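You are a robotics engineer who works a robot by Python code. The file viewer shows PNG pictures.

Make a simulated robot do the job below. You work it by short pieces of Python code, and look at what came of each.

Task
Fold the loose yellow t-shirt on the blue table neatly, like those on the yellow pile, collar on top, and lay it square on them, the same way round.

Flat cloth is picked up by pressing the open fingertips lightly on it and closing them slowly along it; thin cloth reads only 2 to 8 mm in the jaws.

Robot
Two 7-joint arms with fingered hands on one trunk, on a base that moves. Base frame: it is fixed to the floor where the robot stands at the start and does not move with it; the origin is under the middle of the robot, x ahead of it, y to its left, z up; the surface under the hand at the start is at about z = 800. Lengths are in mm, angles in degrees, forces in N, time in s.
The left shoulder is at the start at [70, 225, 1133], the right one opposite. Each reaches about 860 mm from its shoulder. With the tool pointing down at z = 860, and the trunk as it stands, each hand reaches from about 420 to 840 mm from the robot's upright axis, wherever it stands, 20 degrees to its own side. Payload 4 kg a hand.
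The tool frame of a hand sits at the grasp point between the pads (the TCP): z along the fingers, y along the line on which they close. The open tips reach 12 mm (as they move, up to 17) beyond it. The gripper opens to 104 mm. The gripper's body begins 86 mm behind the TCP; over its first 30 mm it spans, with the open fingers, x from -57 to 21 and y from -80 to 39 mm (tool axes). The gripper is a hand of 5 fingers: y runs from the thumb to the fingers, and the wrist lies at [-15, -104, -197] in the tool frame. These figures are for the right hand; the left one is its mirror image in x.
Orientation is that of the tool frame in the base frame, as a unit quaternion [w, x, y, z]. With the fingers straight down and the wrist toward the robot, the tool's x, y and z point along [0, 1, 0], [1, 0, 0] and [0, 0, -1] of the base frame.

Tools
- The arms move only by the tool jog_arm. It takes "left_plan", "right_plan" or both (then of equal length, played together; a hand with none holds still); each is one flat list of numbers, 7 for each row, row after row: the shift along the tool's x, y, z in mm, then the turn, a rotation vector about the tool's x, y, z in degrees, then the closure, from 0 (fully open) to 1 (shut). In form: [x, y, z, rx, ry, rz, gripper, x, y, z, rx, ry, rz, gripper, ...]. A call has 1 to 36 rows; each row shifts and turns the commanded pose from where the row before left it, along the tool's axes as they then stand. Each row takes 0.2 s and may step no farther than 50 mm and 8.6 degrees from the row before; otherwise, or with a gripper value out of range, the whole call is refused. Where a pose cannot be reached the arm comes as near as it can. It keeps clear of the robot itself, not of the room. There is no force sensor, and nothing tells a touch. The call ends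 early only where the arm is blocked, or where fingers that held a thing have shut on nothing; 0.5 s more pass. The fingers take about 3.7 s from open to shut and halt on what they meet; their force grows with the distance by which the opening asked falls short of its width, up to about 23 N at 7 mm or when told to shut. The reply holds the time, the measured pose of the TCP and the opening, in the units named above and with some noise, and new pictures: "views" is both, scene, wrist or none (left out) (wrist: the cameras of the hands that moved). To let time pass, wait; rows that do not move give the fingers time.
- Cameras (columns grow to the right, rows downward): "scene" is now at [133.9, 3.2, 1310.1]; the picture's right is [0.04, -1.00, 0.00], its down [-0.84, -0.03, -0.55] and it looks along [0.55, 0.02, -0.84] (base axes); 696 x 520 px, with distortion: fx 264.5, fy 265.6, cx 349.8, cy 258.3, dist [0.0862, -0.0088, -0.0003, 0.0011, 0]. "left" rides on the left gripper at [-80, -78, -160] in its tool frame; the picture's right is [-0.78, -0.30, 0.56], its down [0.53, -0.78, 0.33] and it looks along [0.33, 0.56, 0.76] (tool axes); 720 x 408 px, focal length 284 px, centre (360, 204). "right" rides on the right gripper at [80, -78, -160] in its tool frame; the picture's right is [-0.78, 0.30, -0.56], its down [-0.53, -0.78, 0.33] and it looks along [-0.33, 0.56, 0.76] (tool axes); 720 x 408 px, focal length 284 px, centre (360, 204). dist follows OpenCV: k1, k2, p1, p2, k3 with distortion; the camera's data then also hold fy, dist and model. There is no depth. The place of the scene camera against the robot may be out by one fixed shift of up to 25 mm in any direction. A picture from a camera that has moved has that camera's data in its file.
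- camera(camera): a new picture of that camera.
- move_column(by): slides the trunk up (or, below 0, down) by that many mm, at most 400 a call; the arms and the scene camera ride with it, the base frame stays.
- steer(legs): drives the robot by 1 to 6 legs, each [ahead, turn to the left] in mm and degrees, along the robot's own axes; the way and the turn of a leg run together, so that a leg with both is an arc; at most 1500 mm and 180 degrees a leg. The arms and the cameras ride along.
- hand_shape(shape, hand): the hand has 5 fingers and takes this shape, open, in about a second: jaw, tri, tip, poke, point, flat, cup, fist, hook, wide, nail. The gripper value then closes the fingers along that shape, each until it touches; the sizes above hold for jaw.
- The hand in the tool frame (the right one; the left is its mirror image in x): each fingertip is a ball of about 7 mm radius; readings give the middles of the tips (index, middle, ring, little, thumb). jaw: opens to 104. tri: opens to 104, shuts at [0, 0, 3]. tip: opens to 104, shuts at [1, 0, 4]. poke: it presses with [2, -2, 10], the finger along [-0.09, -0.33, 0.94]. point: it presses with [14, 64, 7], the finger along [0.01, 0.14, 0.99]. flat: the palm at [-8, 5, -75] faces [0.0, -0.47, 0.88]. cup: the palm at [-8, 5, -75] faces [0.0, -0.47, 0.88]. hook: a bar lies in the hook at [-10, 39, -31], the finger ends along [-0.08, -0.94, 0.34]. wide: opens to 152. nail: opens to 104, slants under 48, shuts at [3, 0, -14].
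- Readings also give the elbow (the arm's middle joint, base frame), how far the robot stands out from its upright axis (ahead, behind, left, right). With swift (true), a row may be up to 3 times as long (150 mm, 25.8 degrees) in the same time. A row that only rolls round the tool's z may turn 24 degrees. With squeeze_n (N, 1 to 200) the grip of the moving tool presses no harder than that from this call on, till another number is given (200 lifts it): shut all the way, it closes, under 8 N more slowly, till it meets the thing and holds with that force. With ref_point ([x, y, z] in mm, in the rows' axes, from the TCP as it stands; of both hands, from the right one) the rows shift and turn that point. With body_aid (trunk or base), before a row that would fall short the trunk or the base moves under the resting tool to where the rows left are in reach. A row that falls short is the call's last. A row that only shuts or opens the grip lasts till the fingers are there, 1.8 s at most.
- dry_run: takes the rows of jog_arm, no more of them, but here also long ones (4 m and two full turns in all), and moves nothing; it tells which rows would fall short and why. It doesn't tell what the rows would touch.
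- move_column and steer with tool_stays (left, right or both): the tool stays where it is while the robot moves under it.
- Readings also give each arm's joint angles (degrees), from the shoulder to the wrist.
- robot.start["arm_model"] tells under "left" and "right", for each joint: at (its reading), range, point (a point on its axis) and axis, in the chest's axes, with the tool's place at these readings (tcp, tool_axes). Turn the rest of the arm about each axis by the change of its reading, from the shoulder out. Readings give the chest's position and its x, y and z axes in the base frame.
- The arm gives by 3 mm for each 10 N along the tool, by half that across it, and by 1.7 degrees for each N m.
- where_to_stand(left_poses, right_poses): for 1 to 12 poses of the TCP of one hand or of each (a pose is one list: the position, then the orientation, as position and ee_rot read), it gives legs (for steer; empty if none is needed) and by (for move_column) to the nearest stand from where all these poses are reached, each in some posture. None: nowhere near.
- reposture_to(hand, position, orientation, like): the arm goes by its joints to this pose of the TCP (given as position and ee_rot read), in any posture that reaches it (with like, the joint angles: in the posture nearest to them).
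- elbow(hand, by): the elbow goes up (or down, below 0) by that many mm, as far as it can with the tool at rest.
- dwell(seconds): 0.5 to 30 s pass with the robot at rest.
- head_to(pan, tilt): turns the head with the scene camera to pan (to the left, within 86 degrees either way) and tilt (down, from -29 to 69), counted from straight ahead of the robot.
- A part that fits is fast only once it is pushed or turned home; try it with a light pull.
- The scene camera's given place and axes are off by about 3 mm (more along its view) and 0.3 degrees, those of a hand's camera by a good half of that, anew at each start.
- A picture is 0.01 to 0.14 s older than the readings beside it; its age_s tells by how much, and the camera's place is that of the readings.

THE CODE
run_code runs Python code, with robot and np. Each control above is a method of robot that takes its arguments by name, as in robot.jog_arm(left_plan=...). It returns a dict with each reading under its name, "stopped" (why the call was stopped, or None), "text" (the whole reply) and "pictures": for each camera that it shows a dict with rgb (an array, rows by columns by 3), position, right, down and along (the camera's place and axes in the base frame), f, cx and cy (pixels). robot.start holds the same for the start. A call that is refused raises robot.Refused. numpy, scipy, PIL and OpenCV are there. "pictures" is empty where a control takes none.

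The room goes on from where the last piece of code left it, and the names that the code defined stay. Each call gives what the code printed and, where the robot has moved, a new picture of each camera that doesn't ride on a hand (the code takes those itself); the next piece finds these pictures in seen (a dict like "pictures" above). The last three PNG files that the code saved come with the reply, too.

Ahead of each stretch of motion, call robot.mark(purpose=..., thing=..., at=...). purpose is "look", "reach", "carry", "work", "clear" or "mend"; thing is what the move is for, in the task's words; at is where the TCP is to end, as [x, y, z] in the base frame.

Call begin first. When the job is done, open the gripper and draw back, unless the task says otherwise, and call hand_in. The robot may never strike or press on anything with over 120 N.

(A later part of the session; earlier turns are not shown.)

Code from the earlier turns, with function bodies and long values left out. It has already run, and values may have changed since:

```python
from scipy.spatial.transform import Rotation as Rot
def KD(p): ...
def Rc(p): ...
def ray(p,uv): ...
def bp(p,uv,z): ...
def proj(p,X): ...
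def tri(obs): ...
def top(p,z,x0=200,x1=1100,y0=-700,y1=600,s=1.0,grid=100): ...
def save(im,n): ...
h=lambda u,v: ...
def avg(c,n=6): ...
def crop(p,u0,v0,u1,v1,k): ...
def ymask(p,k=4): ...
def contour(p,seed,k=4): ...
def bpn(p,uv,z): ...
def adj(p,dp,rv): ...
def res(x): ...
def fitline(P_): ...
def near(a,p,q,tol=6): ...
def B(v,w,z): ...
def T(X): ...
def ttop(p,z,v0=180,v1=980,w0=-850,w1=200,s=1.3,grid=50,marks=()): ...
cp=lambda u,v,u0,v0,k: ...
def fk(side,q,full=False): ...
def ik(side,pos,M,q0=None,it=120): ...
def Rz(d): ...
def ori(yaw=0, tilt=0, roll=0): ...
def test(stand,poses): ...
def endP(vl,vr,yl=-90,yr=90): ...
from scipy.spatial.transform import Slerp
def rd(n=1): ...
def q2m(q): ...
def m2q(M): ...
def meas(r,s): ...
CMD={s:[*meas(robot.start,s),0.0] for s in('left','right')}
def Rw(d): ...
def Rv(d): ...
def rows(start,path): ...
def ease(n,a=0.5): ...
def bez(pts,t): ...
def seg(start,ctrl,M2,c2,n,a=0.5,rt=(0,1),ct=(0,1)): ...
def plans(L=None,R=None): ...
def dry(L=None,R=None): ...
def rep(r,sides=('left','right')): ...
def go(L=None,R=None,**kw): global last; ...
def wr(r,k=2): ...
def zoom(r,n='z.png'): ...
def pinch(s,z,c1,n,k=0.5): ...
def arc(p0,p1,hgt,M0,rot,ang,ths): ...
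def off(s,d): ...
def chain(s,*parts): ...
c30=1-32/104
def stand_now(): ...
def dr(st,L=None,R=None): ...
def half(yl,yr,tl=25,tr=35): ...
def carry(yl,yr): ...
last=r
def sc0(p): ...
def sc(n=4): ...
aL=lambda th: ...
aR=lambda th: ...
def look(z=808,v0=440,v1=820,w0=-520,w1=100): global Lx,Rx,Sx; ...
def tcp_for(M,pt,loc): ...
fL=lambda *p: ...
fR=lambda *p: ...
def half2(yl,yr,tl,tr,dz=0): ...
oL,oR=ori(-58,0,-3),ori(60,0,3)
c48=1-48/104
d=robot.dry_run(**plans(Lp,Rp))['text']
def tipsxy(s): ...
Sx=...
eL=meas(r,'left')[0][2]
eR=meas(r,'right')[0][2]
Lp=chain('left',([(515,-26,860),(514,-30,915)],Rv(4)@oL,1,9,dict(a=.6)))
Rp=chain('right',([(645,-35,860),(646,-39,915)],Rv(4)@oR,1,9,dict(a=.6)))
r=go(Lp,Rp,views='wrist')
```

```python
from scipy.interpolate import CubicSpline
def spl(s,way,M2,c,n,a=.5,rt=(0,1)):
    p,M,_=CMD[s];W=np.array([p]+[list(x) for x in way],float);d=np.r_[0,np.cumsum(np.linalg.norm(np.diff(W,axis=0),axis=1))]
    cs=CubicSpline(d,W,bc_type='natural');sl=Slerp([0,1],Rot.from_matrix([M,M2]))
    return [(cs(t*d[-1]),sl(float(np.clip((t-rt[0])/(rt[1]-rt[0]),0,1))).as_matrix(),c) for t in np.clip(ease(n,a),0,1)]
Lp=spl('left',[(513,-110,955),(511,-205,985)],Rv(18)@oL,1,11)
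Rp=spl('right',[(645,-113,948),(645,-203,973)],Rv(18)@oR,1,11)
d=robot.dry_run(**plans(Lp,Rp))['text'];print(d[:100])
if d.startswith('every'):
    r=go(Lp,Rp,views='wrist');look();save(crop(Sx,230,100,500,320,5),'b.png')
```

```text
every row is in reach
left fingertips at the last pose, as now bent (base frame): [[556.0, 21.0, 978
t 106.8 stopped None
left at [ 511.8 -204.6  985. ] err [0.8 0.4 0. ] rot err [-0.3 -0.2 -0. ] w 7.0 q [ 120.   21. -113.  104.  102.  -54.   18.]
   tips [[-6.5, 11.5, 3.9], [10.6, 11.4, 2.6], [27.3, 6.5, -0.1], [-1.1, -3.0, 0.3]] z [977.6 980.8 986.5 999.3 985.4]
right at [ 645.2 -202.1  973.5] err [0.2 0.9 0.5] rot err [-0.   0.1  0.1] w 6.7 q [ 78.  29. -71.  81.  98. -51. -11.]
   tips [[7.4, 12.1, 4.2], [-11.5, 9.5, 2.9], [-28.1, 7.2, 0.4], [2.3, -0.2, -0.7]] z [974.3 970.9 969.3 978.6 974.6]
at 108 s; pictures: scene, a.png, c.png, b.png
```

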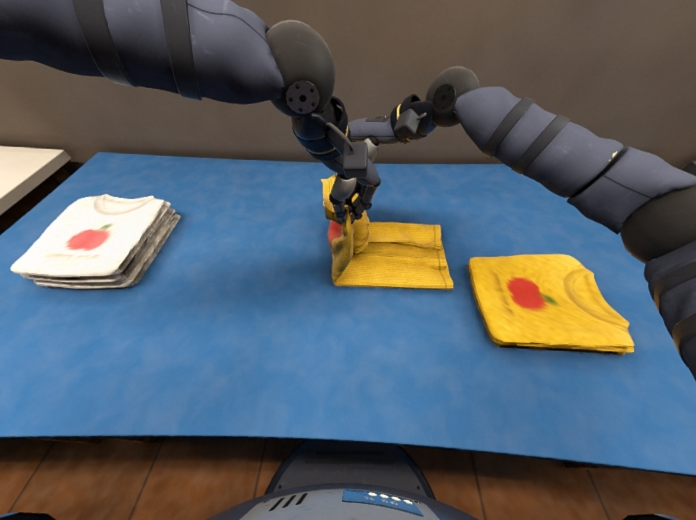

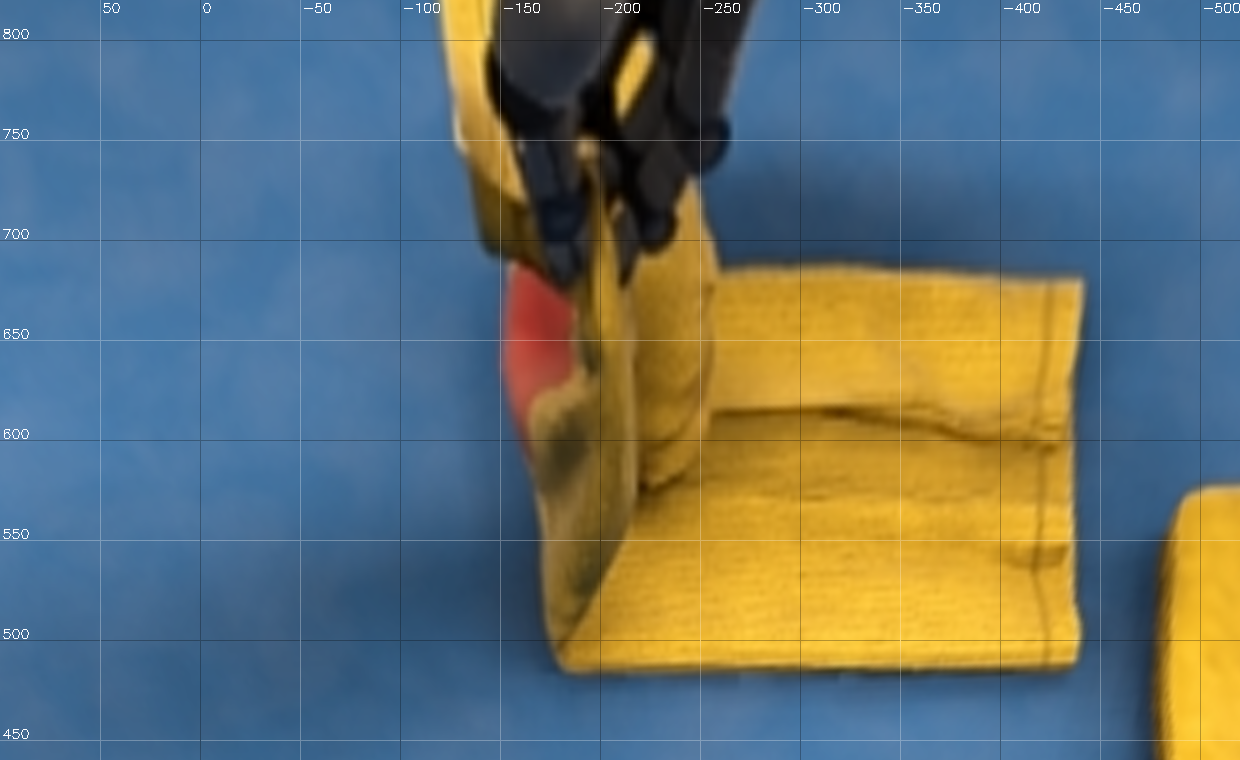

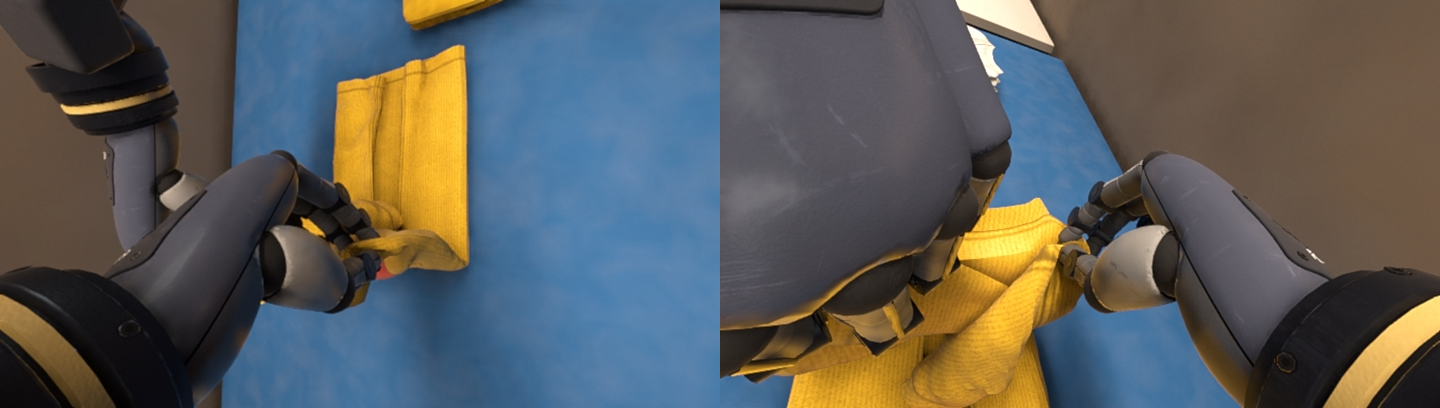

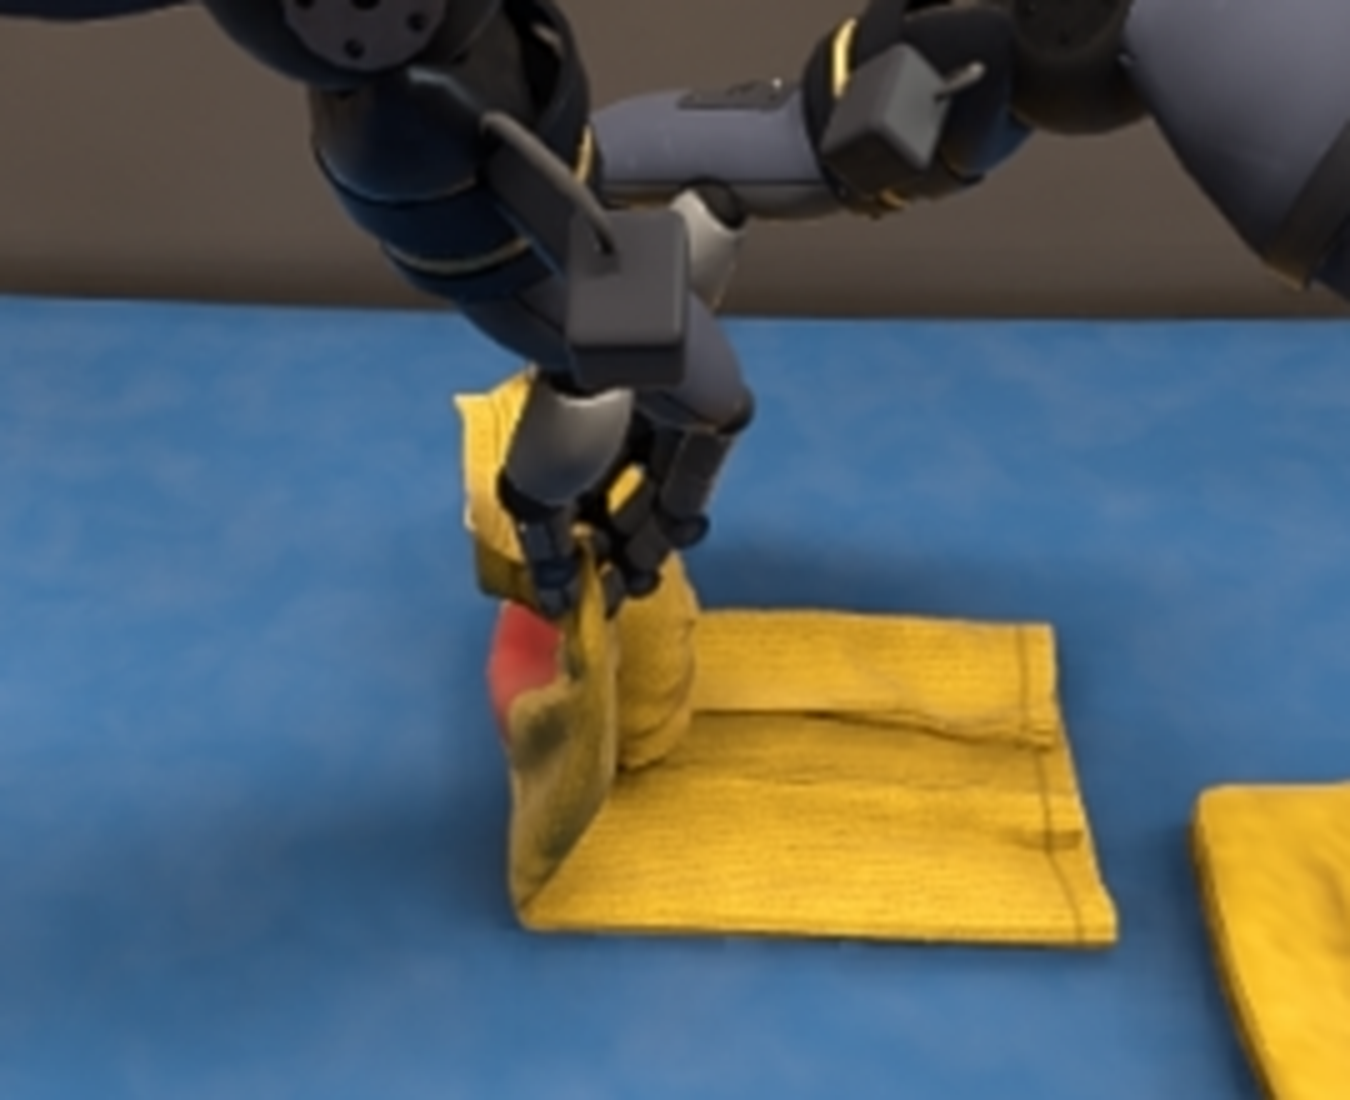

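```python
Lp=spl('left',[(508,-295,932),(506,-381,850)],Rv(36)@oL,1,13,a=.6)
Rp=spl('right',[(647,-290,925),(648,-373,852)],Rv(36)@oR,1,13,a=.6)
d=robot.dry_run(**plans(Lp,Rp))['text'];print(d[:200])
if d.startswith('every'):
    r=go(Lp,Rp,views='wrist');look(820);save(crop(Sx,300,160,520,320,6),'b.png')
```

```text
every row is in reach
left fingertips at the last pose, as now bent (base frame): [[625.0, -138.0, 840.0], [635.0, -126.0, 845.0], [641.0, -113.0, 855.0], [655.0, -107.0, 868.0], [617.0, -130.0, 851.0
t 110.6 stopped None
left at [ 505.8 -381.8  851.2] err [-0.2 -0.8  1.2] rot err [0.1 0.1 0. ] w 6.7 q [  90.  -19. -102.   64.   78.  -79.   22.]
   tips [[-6.5, 11.5, 3.9], [10.4, 10.3, 3.1], [27.3, 6.5, -0.1], [-2.7, -3.3, 1.8]] z [840.5 846.3 855.3 868.2 850.6]
right at [ 648.2 -372.7  853.1] err [0.2 0.3 1.1] rot err [-0.   0.1  0.2] w 6.7 q [ 50.  42. -51.  68. 129. -56. -60.]
   tips [[7.4, 12.1, 4.2], [-11.5, 9.5, 2.9], [-28.1, 7.2, 0.4], [2.3, -0.2, -0.7]] z [858.4 851.7 847.  852.8 854.3]
at 112 s; pictures: scene, a.png, c.png, b.png
```

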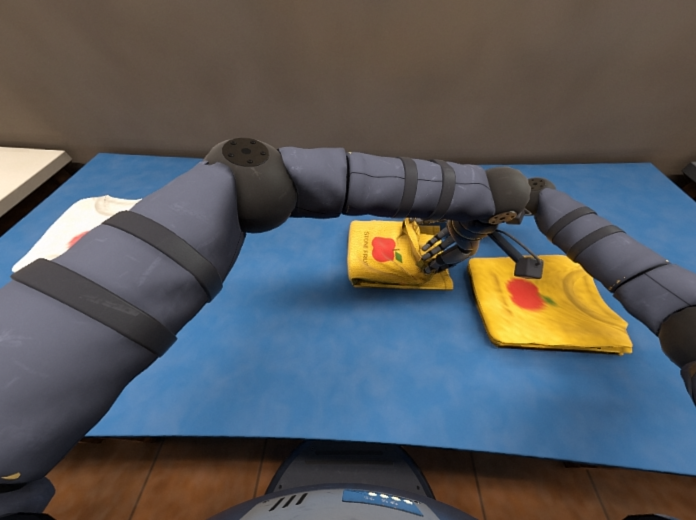

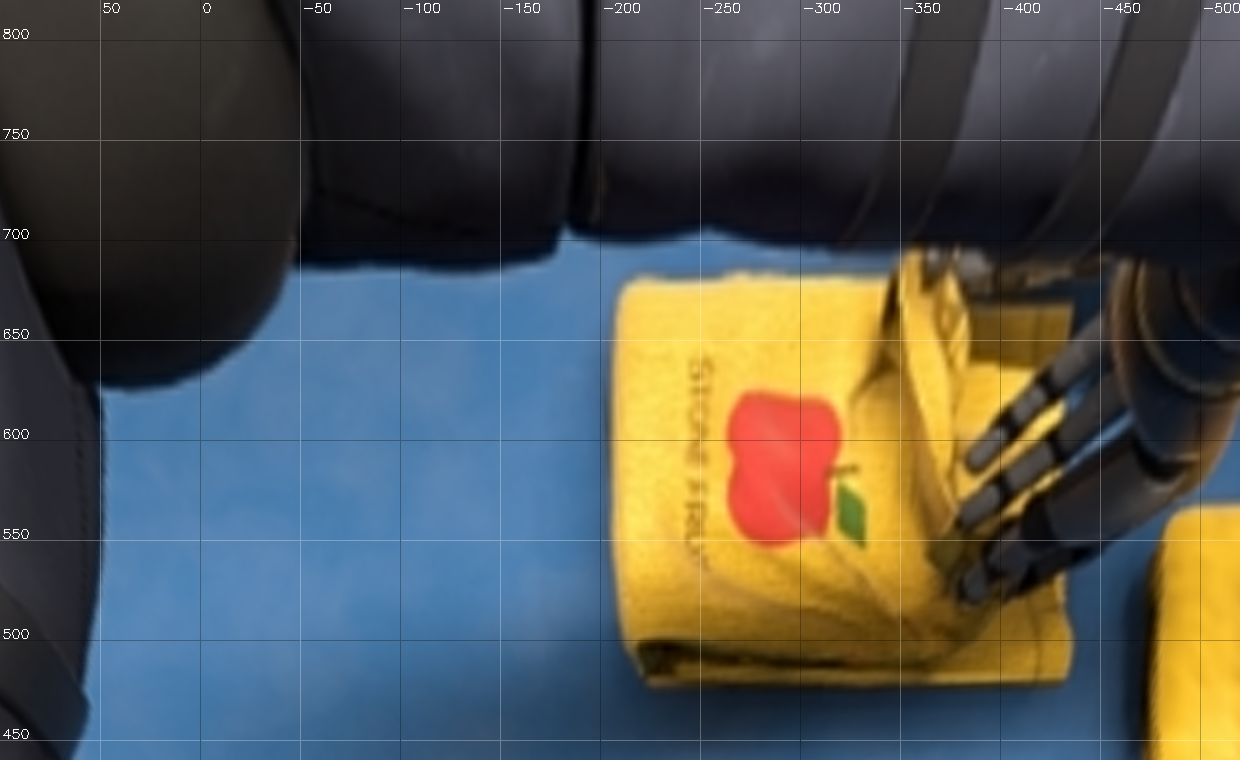

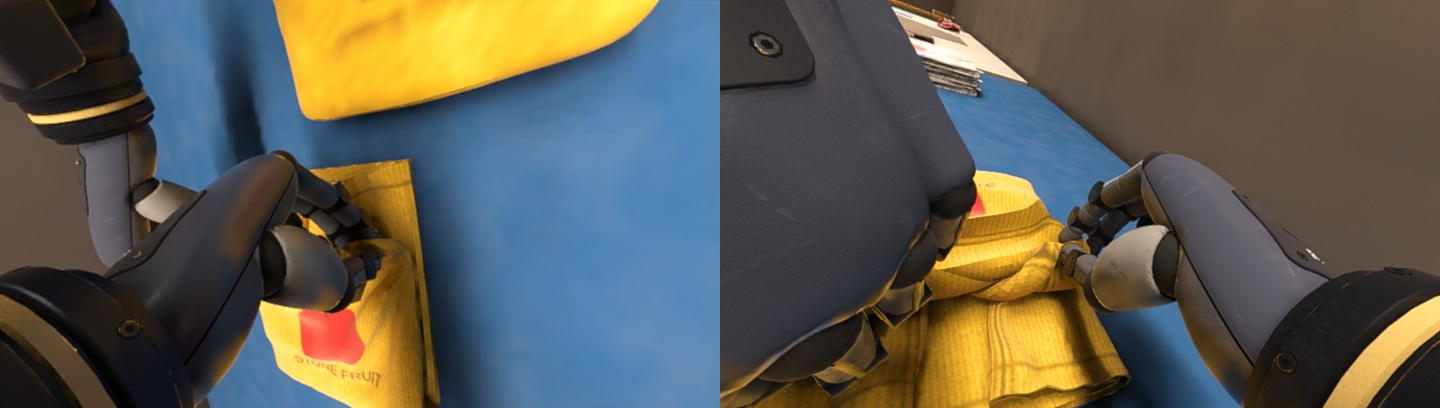

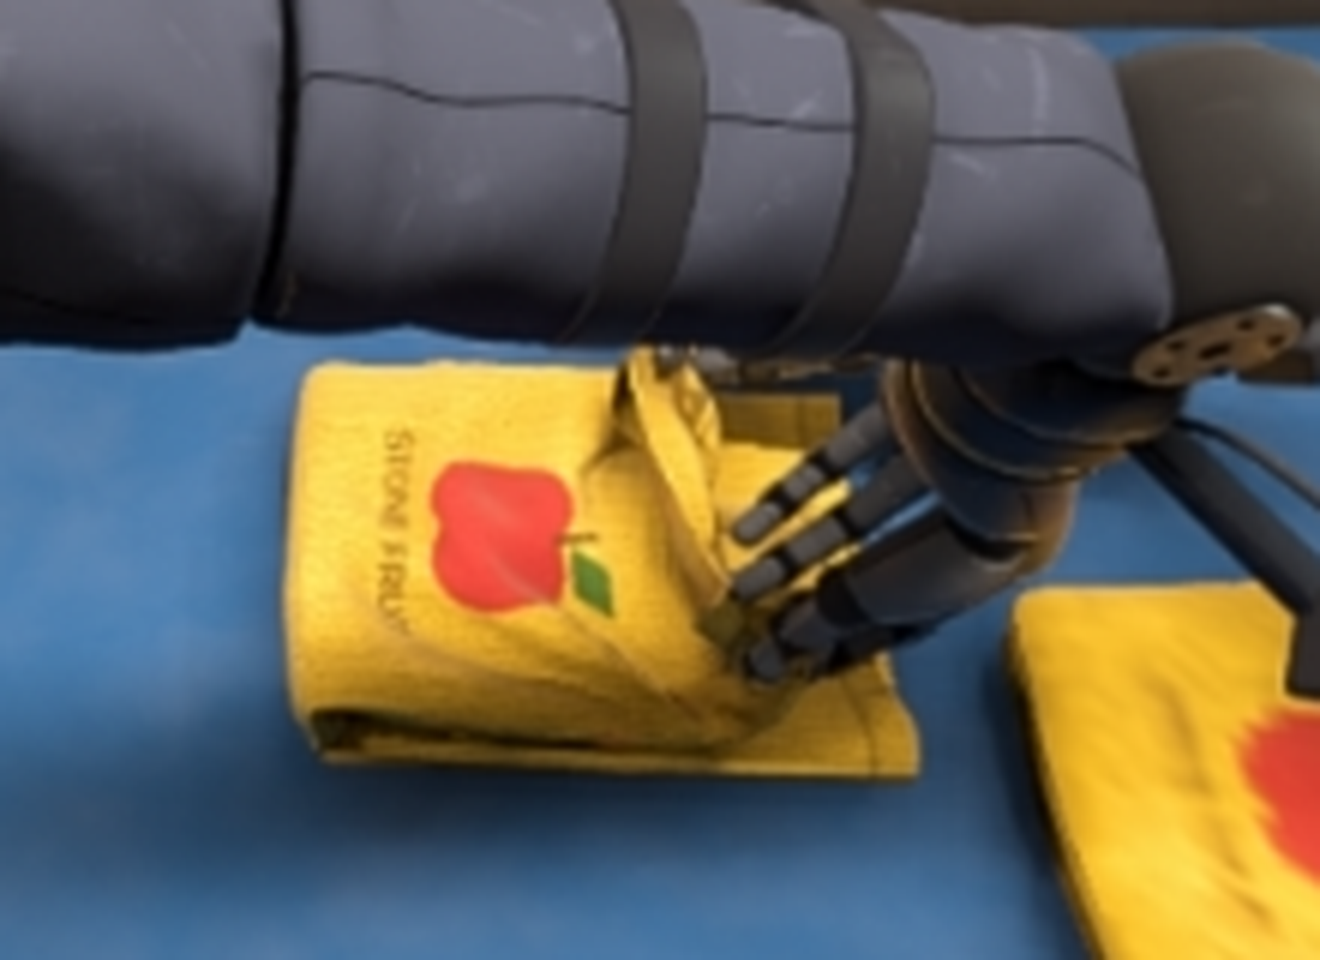

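```python
Lp=chain('left',([(503,-391,845)],Rv(34)@oL,1,2,{}),([(503,-392,846)],None,c30,5,{}),([(497,-435,841)],Rv(16)@oL,c30,5,dict(a=0)),([(495,-460,845),(490,-450,880),(490,-400,915)],ori(-58,5),c30,7,dict(a=.3)))
Rp=chain('right',([(650,-382,846)],None,1,2,{}),([(650,-383,847)],None,c30,5,{}),([(653,-425,843)],Rv(22)@oR,c30,5,dict(a=0)),([(655,-465,845),(655,-470,880),(650,-440,915)],ori(60,0),c30,7,dict(a=.3)))
robot.mark(purpose='clear',thing='shoulders of the loose yellow t-shirt',at=B(650,-440,915).tolist())
d=robot.dry_run(**plans(Lp,Rp))['text'];print(d[:400])
if d.startswith('every'):
    r=go(Lp,Rp,views='wrist');look(820);save(crop(Sx,300,160,520,320,6),'b.png')
```

```text
every row is in reach
left fingertips at the last pose, as now bent (base frame): [[621.0, -166.0, 913.0], [629.0, -152.0, 914.0], [634.0, -136.0, 916.0], [644.0, -123.0, 929.0], [610.0, -155.0, 915.0]]
right fingertips at the last pose, as now bent (base frame): [[769.0, -109.0, 911.0], [787.0, -114.0, 912.0], [804.0, -117.0, 915.0], [818.0, -118.0, 927.0], [773.0, -122.0, 916.0]]
t 116.8 stopped None
left at [ 489.7 -399.6  915.9] err [-0.3  0.4  0.9] rot err [0.  0.1 0.1] w 30.5 q [ 81.   5. -86.  98.  58. -60.  38.]
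   tips [[-6.3, 23.2, 3.5], [10.7, 22.9, 4.0], [27.1, 23.4, 0.2], [0.6, -24.4, 3.1]] z [914.4 913.9 917.7 930.1 910.7]
right at [ 650.4 -439.4  915.9] err [0.4 0.6 0.9] rot err [-0.1 -0.1 -0. ] w 31.4 q [ 74.  50. -68.  82.  96. -66. -31.]
   tips [[6.2, 23.6, 4.7], [-10.3, 22.9, 4.4], [-27.9, 23.4, 0.1], [-1.5, -23.9, 3.0]] z [911.2 911.5 915.9 928.1 912.9]
at 117 s; pictures: scene, a.png, c.png, b.png
```

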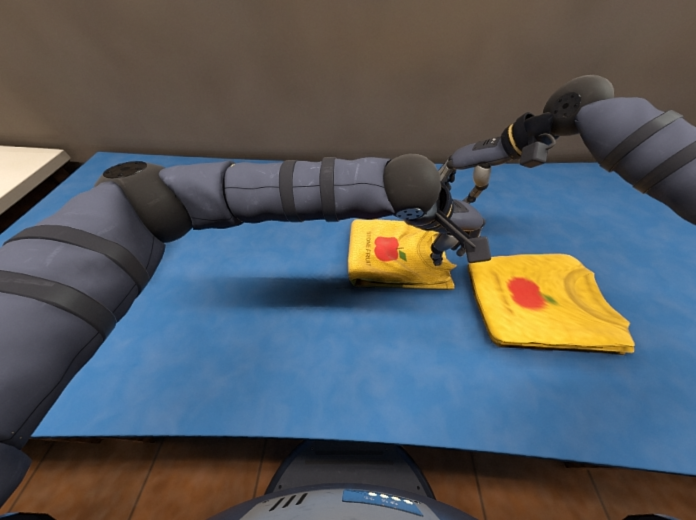

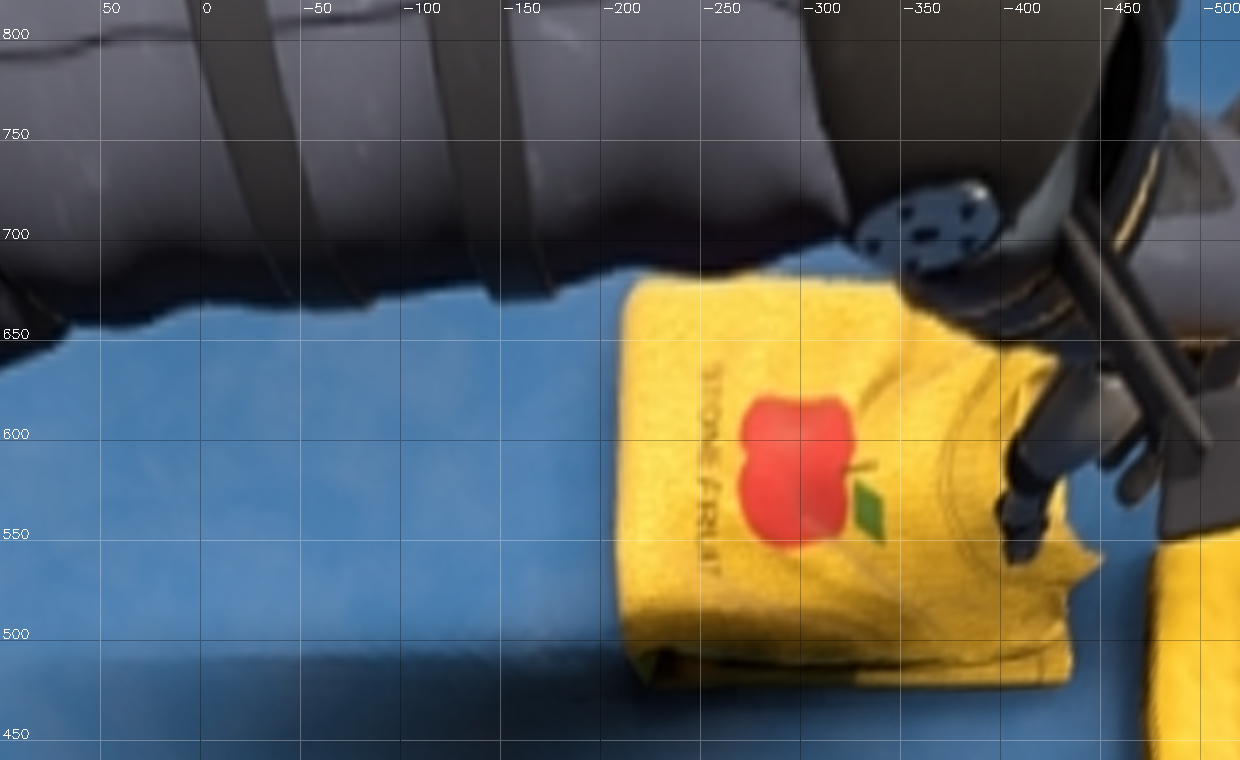

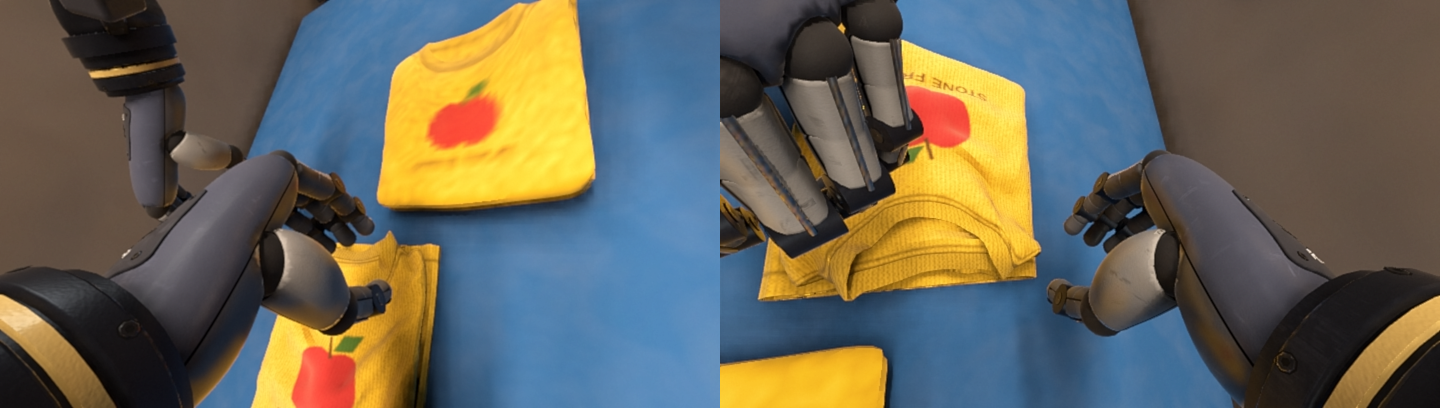

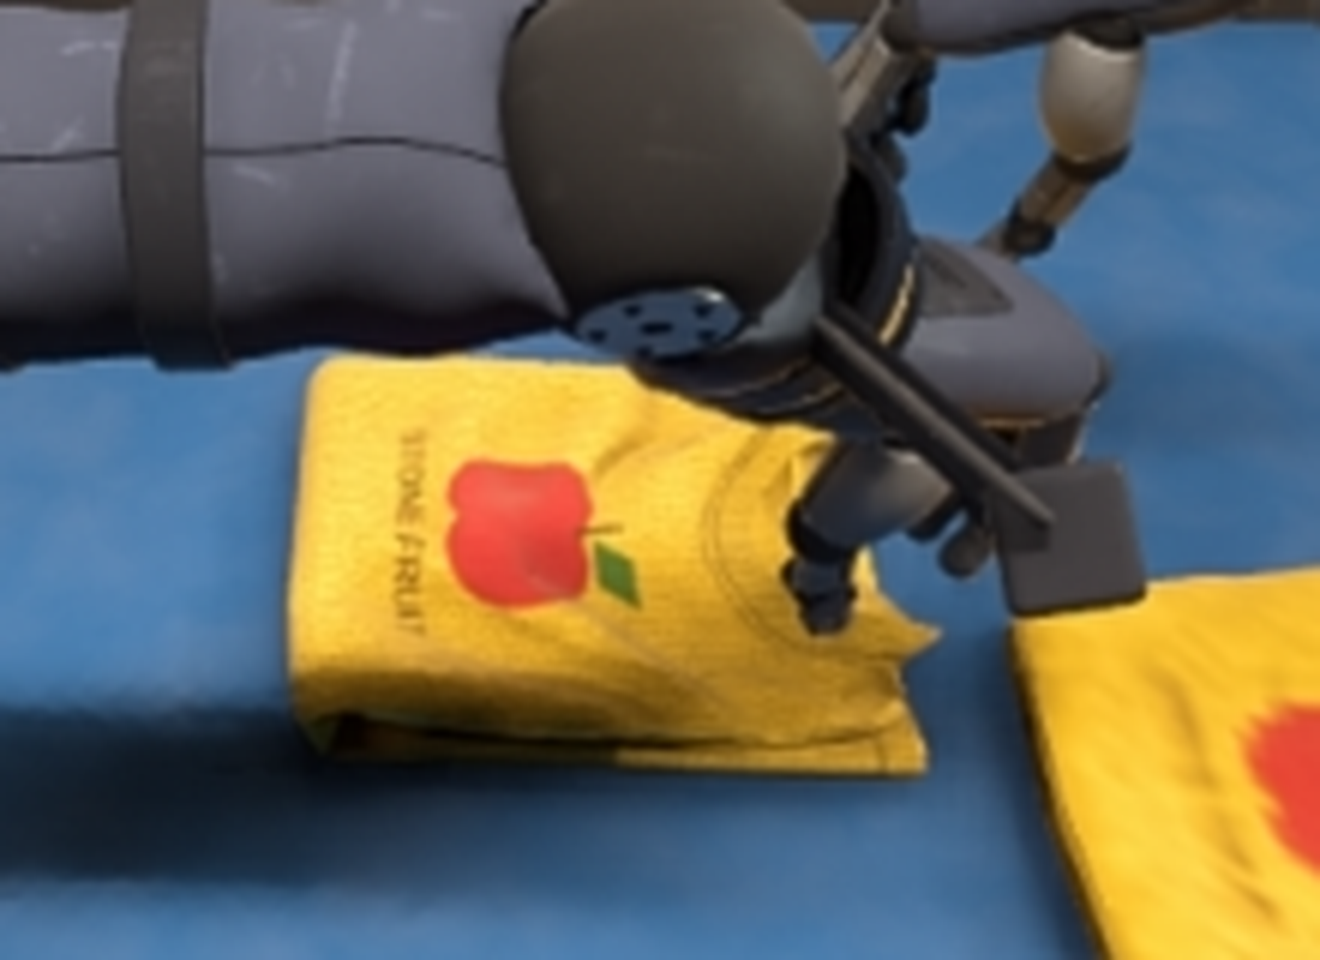

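```python
S9,L9,R9=sc(6),avg('left',3),avg('right',3)
save(np.hstack([ttop(p,830,450,720,-480,-180,1.7) for p in(S9,L9,R9)]),'a.png')
def carry2(yl,yr,t1,t2):
    oL_,oR_=ori(yl),ori(yr)
    return ([((500,-300,915),oL_),((515,-232,870),oL_),((515,-232,812),oL_),((515,-255,812),oL_),((510,-400,1000),Rv(-t1/2)@oL_),((450,-560,1060),Rv(-t1)@oL_),((403,-735,1045),Rv(-t1)@oL_),((400,-620,950),Rv(-t2)@oL_),((396,-515,865),Rv(-t2)@oL_)],
            [((648,-300,915),oR_),((648,-232,870),oR_),((648,-232,812),oR_),((648,-255,812),oR_),((643,-400,1000),Rv(-t1/2)@oR_),((583,-560,1060),Rv(-t1)@oR_),((536,-735,1045),Rv(-t1)@oR_),((533,-620,950),Rv(-t2)@oR_),((529,-515,865),Rv(-t2)@oR_)])
st=stand_now()
for hd in(-12,-17,-22):
    for a_ in[(-85,85,15,30),(-90,80,25,32),(-80,75,20,30)]:
        print(hd,a_,dr((st[0],st[1],hd,st[3]),*carry2(*a_)))
```

```text
-12 (-85, 85, 15, 30) left hand would fall short: row 7 (row 7: the arm would meet the robot's body; short by 55.0 mm and 0.0 degrees)
-12 (-90, 80, 25, 32) left hand would fall short: row 7 (row 7: the arm would meet the robot's body; short by 27.0 mm and 0.0 degrees)
-12 (-80, 75, 20, 30) left hand would fall short: row 7 (row 7: the arm would meet the robot's body; short by 38.0 mm and 0.0 degrees)
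-17 (-85, 85, 15, 30) left hand would fall short: row 7 (row 7: the arm would meet the robot's body; short by 21.0 mm and 0.0 degrees) | right hand would fall short: row 3, 4 (row 3: the arm would meet the robot's body; short by 39.0 mm and 0.0 degrees)
-17 (-90, 80, 25, 32) every row is in reach
-17 (-80, 75, 20, 30) left hand would fall short: row 7 (row 7: the arm would meet the robot's body; short by 4.0 mm and 0.0 degrees)
-22 (-85, 85, 15, 30) right hand would fall short: row 1, 2, 3, 4, 5 (row 1: the arm is stretched; short by 7.0 mm and 1.0 degrees)
-22 (-90, 80, 25, 32) right hand would fall short: row 2, 3, 4, 5 (row 2: the arm would meet the robot's body; short by 55.0 mm and 0.0 degrees)
-22 (-80, 75, 20, 30) right hand would fall short: row 2, 3, 4 (row 2: the arm would meet the robot's body; short by 20.0 mm and 0.0 degrees)
at 117 s; pictures: scene, a.png
```

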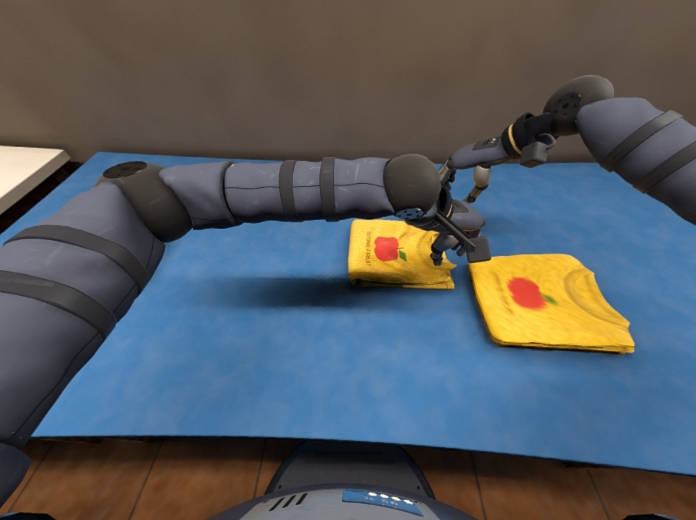

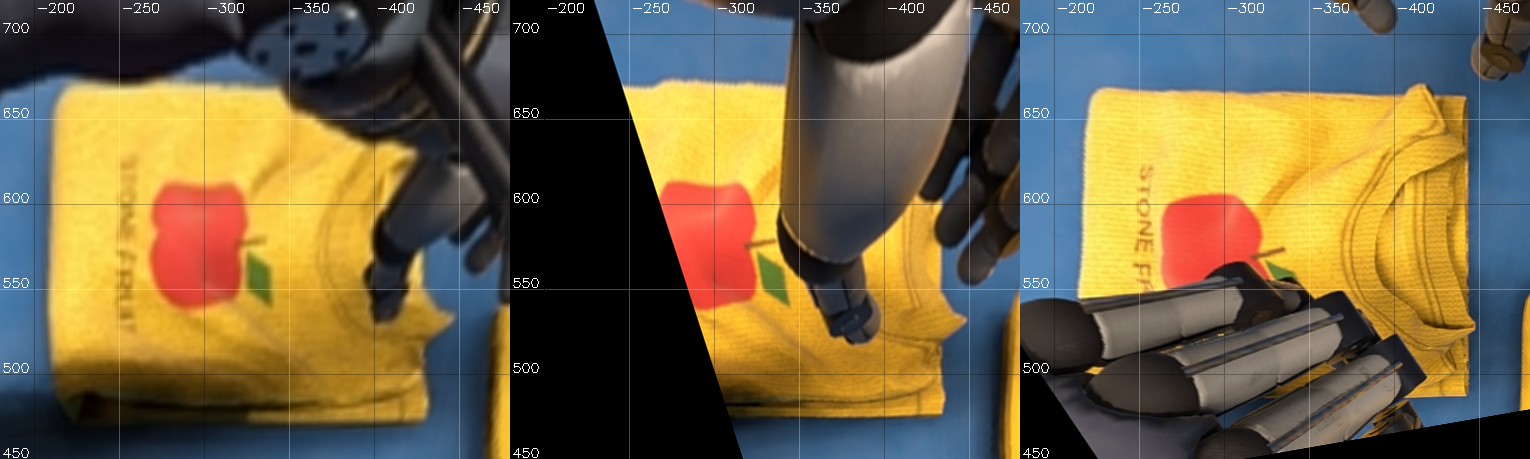

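```python
oL,oR=Rv(-6)@ori(-88,0,-3),Rv(-6)@ori(84,0,3);c50=1-50/104
Lp=chain('left',([(500,-300,925),(514,-231,915),(514,-231,865)],oL,c50,11,dict(rt=(0,.9),ct=(0,.5))))
Rp=chain('right',([(648,-310,925),(645,-231,915),(645,-231,865)],oR,c50,11,dict(rt=(0,.9),ct=(0,.5))))
robot.mark(purpose='reach',thing='fold edge of the folded yellow t-shirt',at=B(645,-231,865).tolist())
d=robot.dry_run(**plans(Lp,Rp))['text'];print(d[:300])
if d.startswith('every'):
    r=go(Lp,Rp);Sx=sc();Lx,Rx=avg('left',3),avg('right',3)
    mk=[tuple(t[:2]) for s in('left','right') for t in tipsxy(s)[[0,1,2,4]]]
    save(np.hstack([ttop(p,822,450,720,-470,-160,1.7,marks=mk) for p in(Lx,Rx,Sx)]),'b.png');save(np.hstack([Lx['rgb'],Rx['rgb']]),'c.png')
```

```text
every row is in reach
left fingertips at the last pose, as now bent (base frame): [[569.0, -15.0, 864.0], [584.0, -7.0, 863.0], [599.0, -1.0, 867.0], [613.0, 6.0, 878.0], [554.0, 30.0, 860.0]]
right fingertips at the last pose, as now bent (base frame): [[669.0, 84.0, 859.0], [685.0, 90.0, 859.0], [
t 119.6 stopped None
left at [ 514.7 -231.5  865. ] err [ 0.7 -0.5  0. ] rot err [-0.3 -0.   0.1] w 48.4 q [ 71.  30. -79.  95.  99. -56. -33.]
   tips [[-6.5, 31.1, 3.8], [11.1, 31.7, 4.1], [27.2, 33.1, -0.6], [-0.2, -32.3, 3.5]] z [865.  863.8 867.7 878.4 858. ]
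right at [ 645.6 -230.3  865.1] err [0.6 0.7 0.1] rot err [-0.2  0.1  0.1] w 49.3 q [ 76.  17. -75.  62.  95. -71. -41.]
   tips [[6.0, 31.9, 4.2], [-11.3, 32.1, 4.1], [-27.9, 32.0, 0.1], [0.8, -33.0, 2.8]] z [857.7 857.1 860.4 872.  865.9]
at 120 s; pictures: scene, b.png, c.png
```

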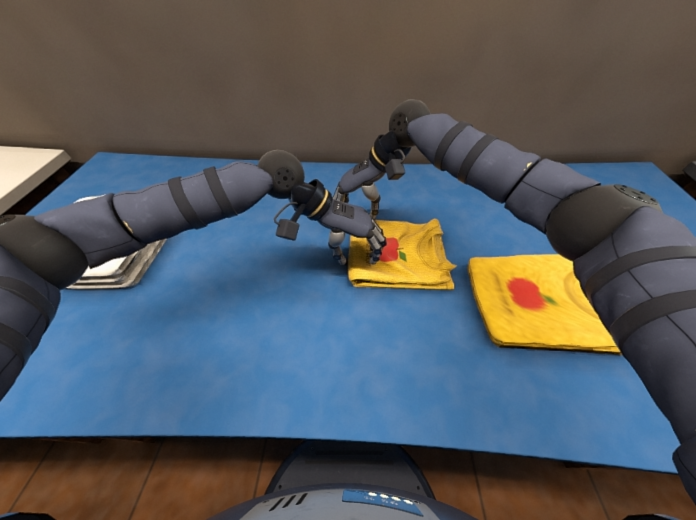

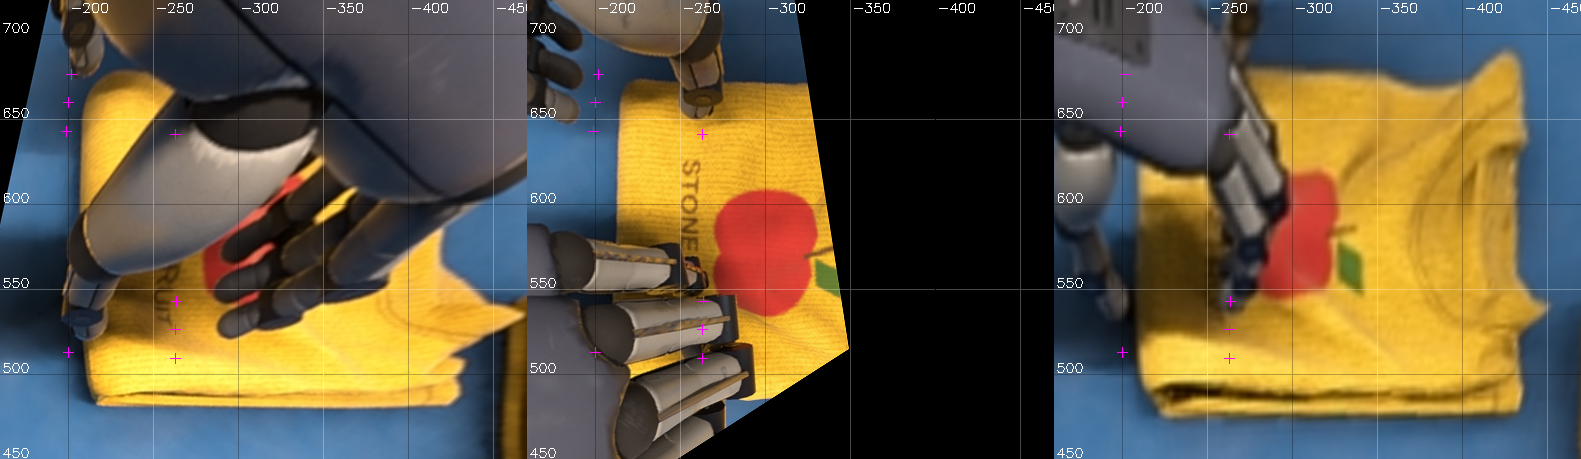

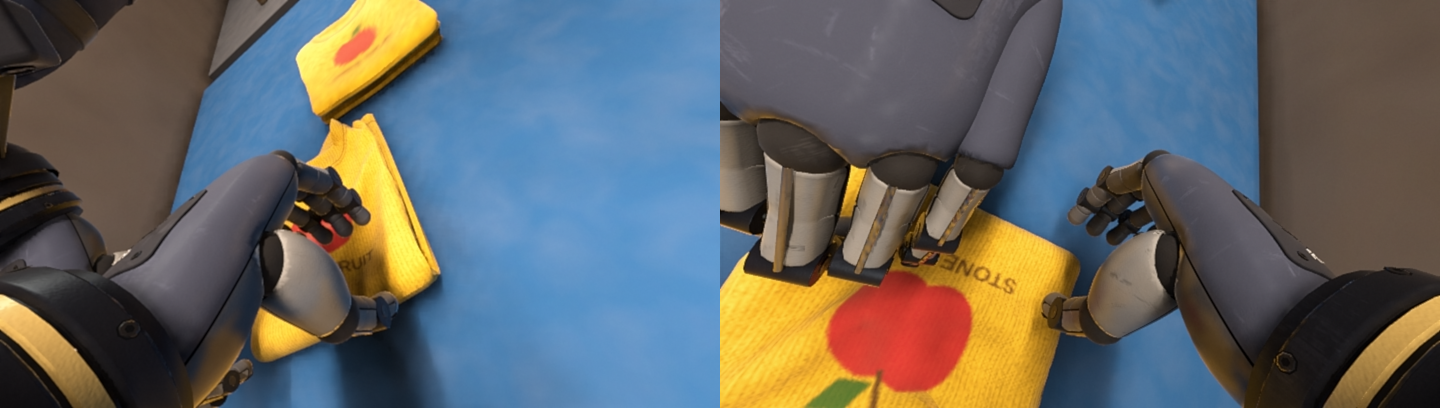

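```python
Lp=chain('left',([(514,-231.5,840),(514,-231.5,816.5)],None,c50,6,dict(a=.8)))
Rp=chain('right',([(644,-231.5,840),(644,-231.5,817.5)],None,c50,6,dict(a=.8)))
robot.mark(purpose='reach',thing='fold edge of the folded yellow t-shirt',at=B(644,-231.5,817).tolist())
r=go(Lp,Rp,views='wrist');zoom(r);save(crop(sc(),300,190,480,310,7),'a.png')
```

```text
t 121.3 stopped None
left at [ 514.4 -232.2  817.4] err [ 0.4 -0.7  0.9] rot err [-0.3 -0.1  0.2] w 49.0 q [ 67.  29. -82.  92.  97. -52. -37.]
   tips [[-6.5, 31.1, 3.8], [11.1, 31.7, 4.1], [27.2, 33.1, -0.6], [-0.2, -32.5, 2.8]] z [817.4 816.2 820.2 830.9 811. ]
right at [ 643.6 -230.2  818.1] err [-0.4  1.3  0.6] rot err [-0.2 -0.   0.1] w 49.3 q [ 72.  16. -75.  60.  93. -67. -44.]
   tips [[6.0, 31.9, 4.2], [-11.3, 32.1, 4.1], [-27.9, 32.0, 0.1], [0.8, -33.0, 2.8]] z [810.8 810.2 813.5 825.2 818.9]
at 123 s; pictures: scene, z.png, a.png
```

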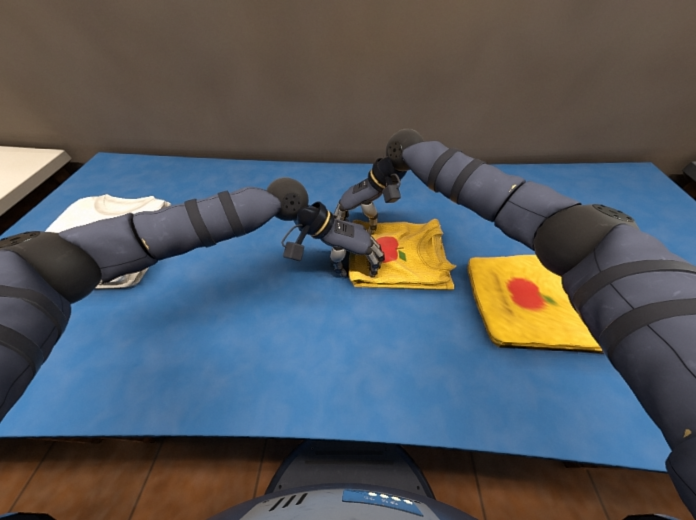

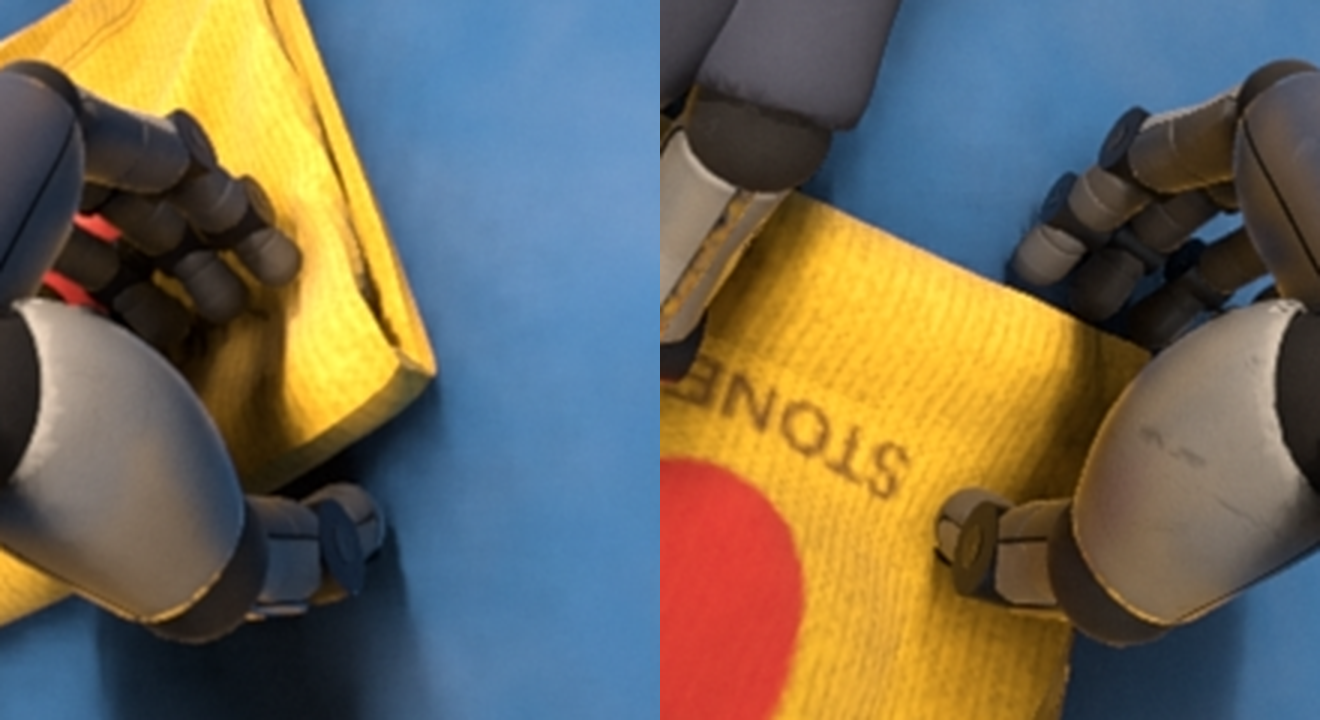

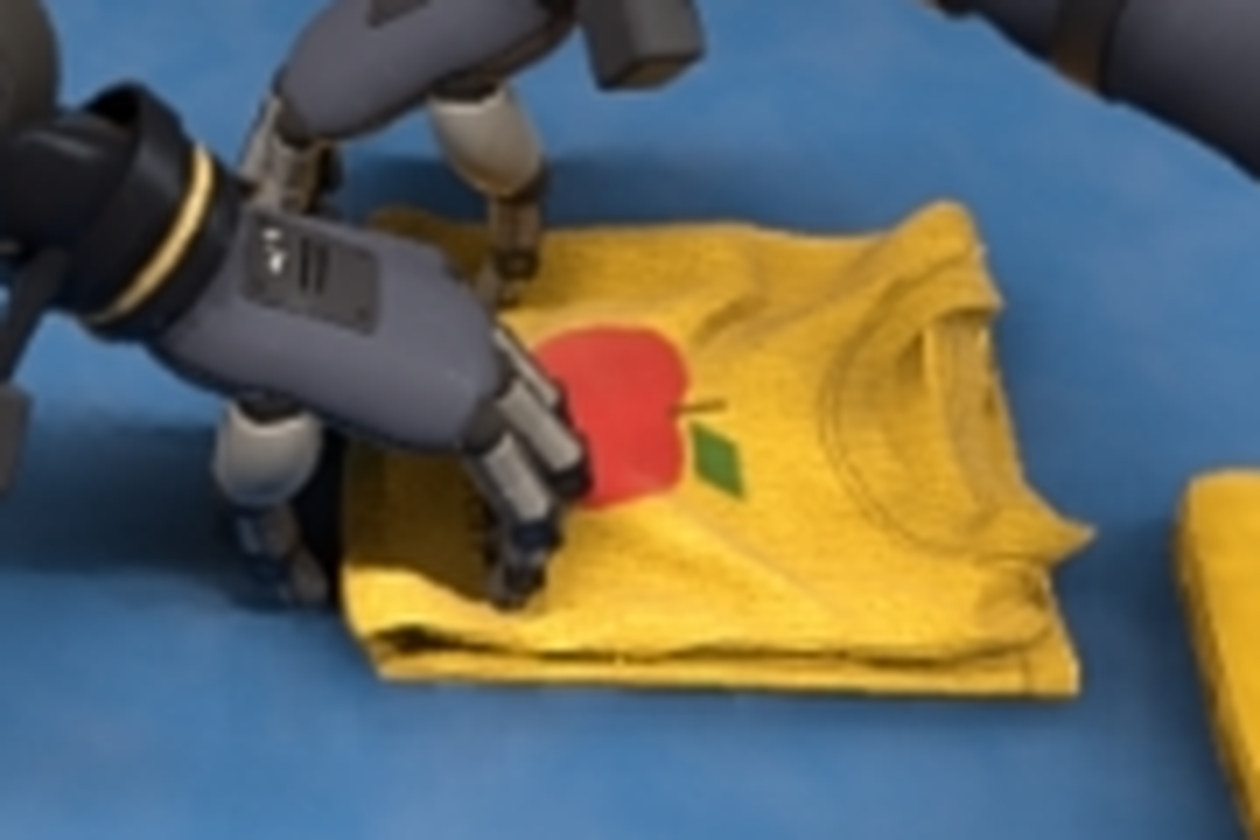

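```python
oL,oR=Rv(-4.5)@ori(-88,0,-3),Rv(-4.5)@ori(84,0,3)
Lp=chain('left',([(514,-231.5,814.3)],oL,c50,1,{}),([(514.7,-250,813)],None,1,14,dict(a=0)))
Rp=chain('right',([(644,-231.5,815.2)],oR,c50,1,{}),([(642,-250,813.6)],None,1,14,dict(a=0)))
robot.mark(purpose='work',thing='grip the fold edge of the folded yellow t-shirt',at=B(642,-250,814).tolist())
r=go(Lp+[Lp[-1]],Rp+[Rp[-1]],views='wrist');zoom(r);Sx=sc();save(crop(Sx,300,190,480,310,7),'a.png');save(ttop(Sx,825,440,720,-500,-160,2.5),'b.png')
```

```text
t 126.7 stopped None
left at [ 515.1 -249.7  817.2] err [0.4 0.3 4.2] rot err [-0.3 -0.   0.1] w 11.2 q [ 68.  26. -82.  90.  95. -53. -34.]
   tips [[-7.1, 12.4, 4.1], [11.6, 11.3, 2.6], [26.8, 10.1, 1.1], [0.0, -5.7, 0.9]] z [814.5 814.9 815.5 827.4 815.8]
right at [ 641.6 -246.8  817.5] err [-0.4  3.2  3.9] rot err [ 0.2 -0.1  0.1] w 10.1 q [ 70.  20. -74.  62.  94. -67. -46.]
   tips [[7.5, 13.1, 4.0], [-10.8, 13.6, 3.8], [-27.8, 9.6, 1.1], [2.0, -5.0, -0.4]] z [812.9 812.2 814.5 826.9 818.4]
at 127 s; pictures: scene, z.png, a.png, b.png
```

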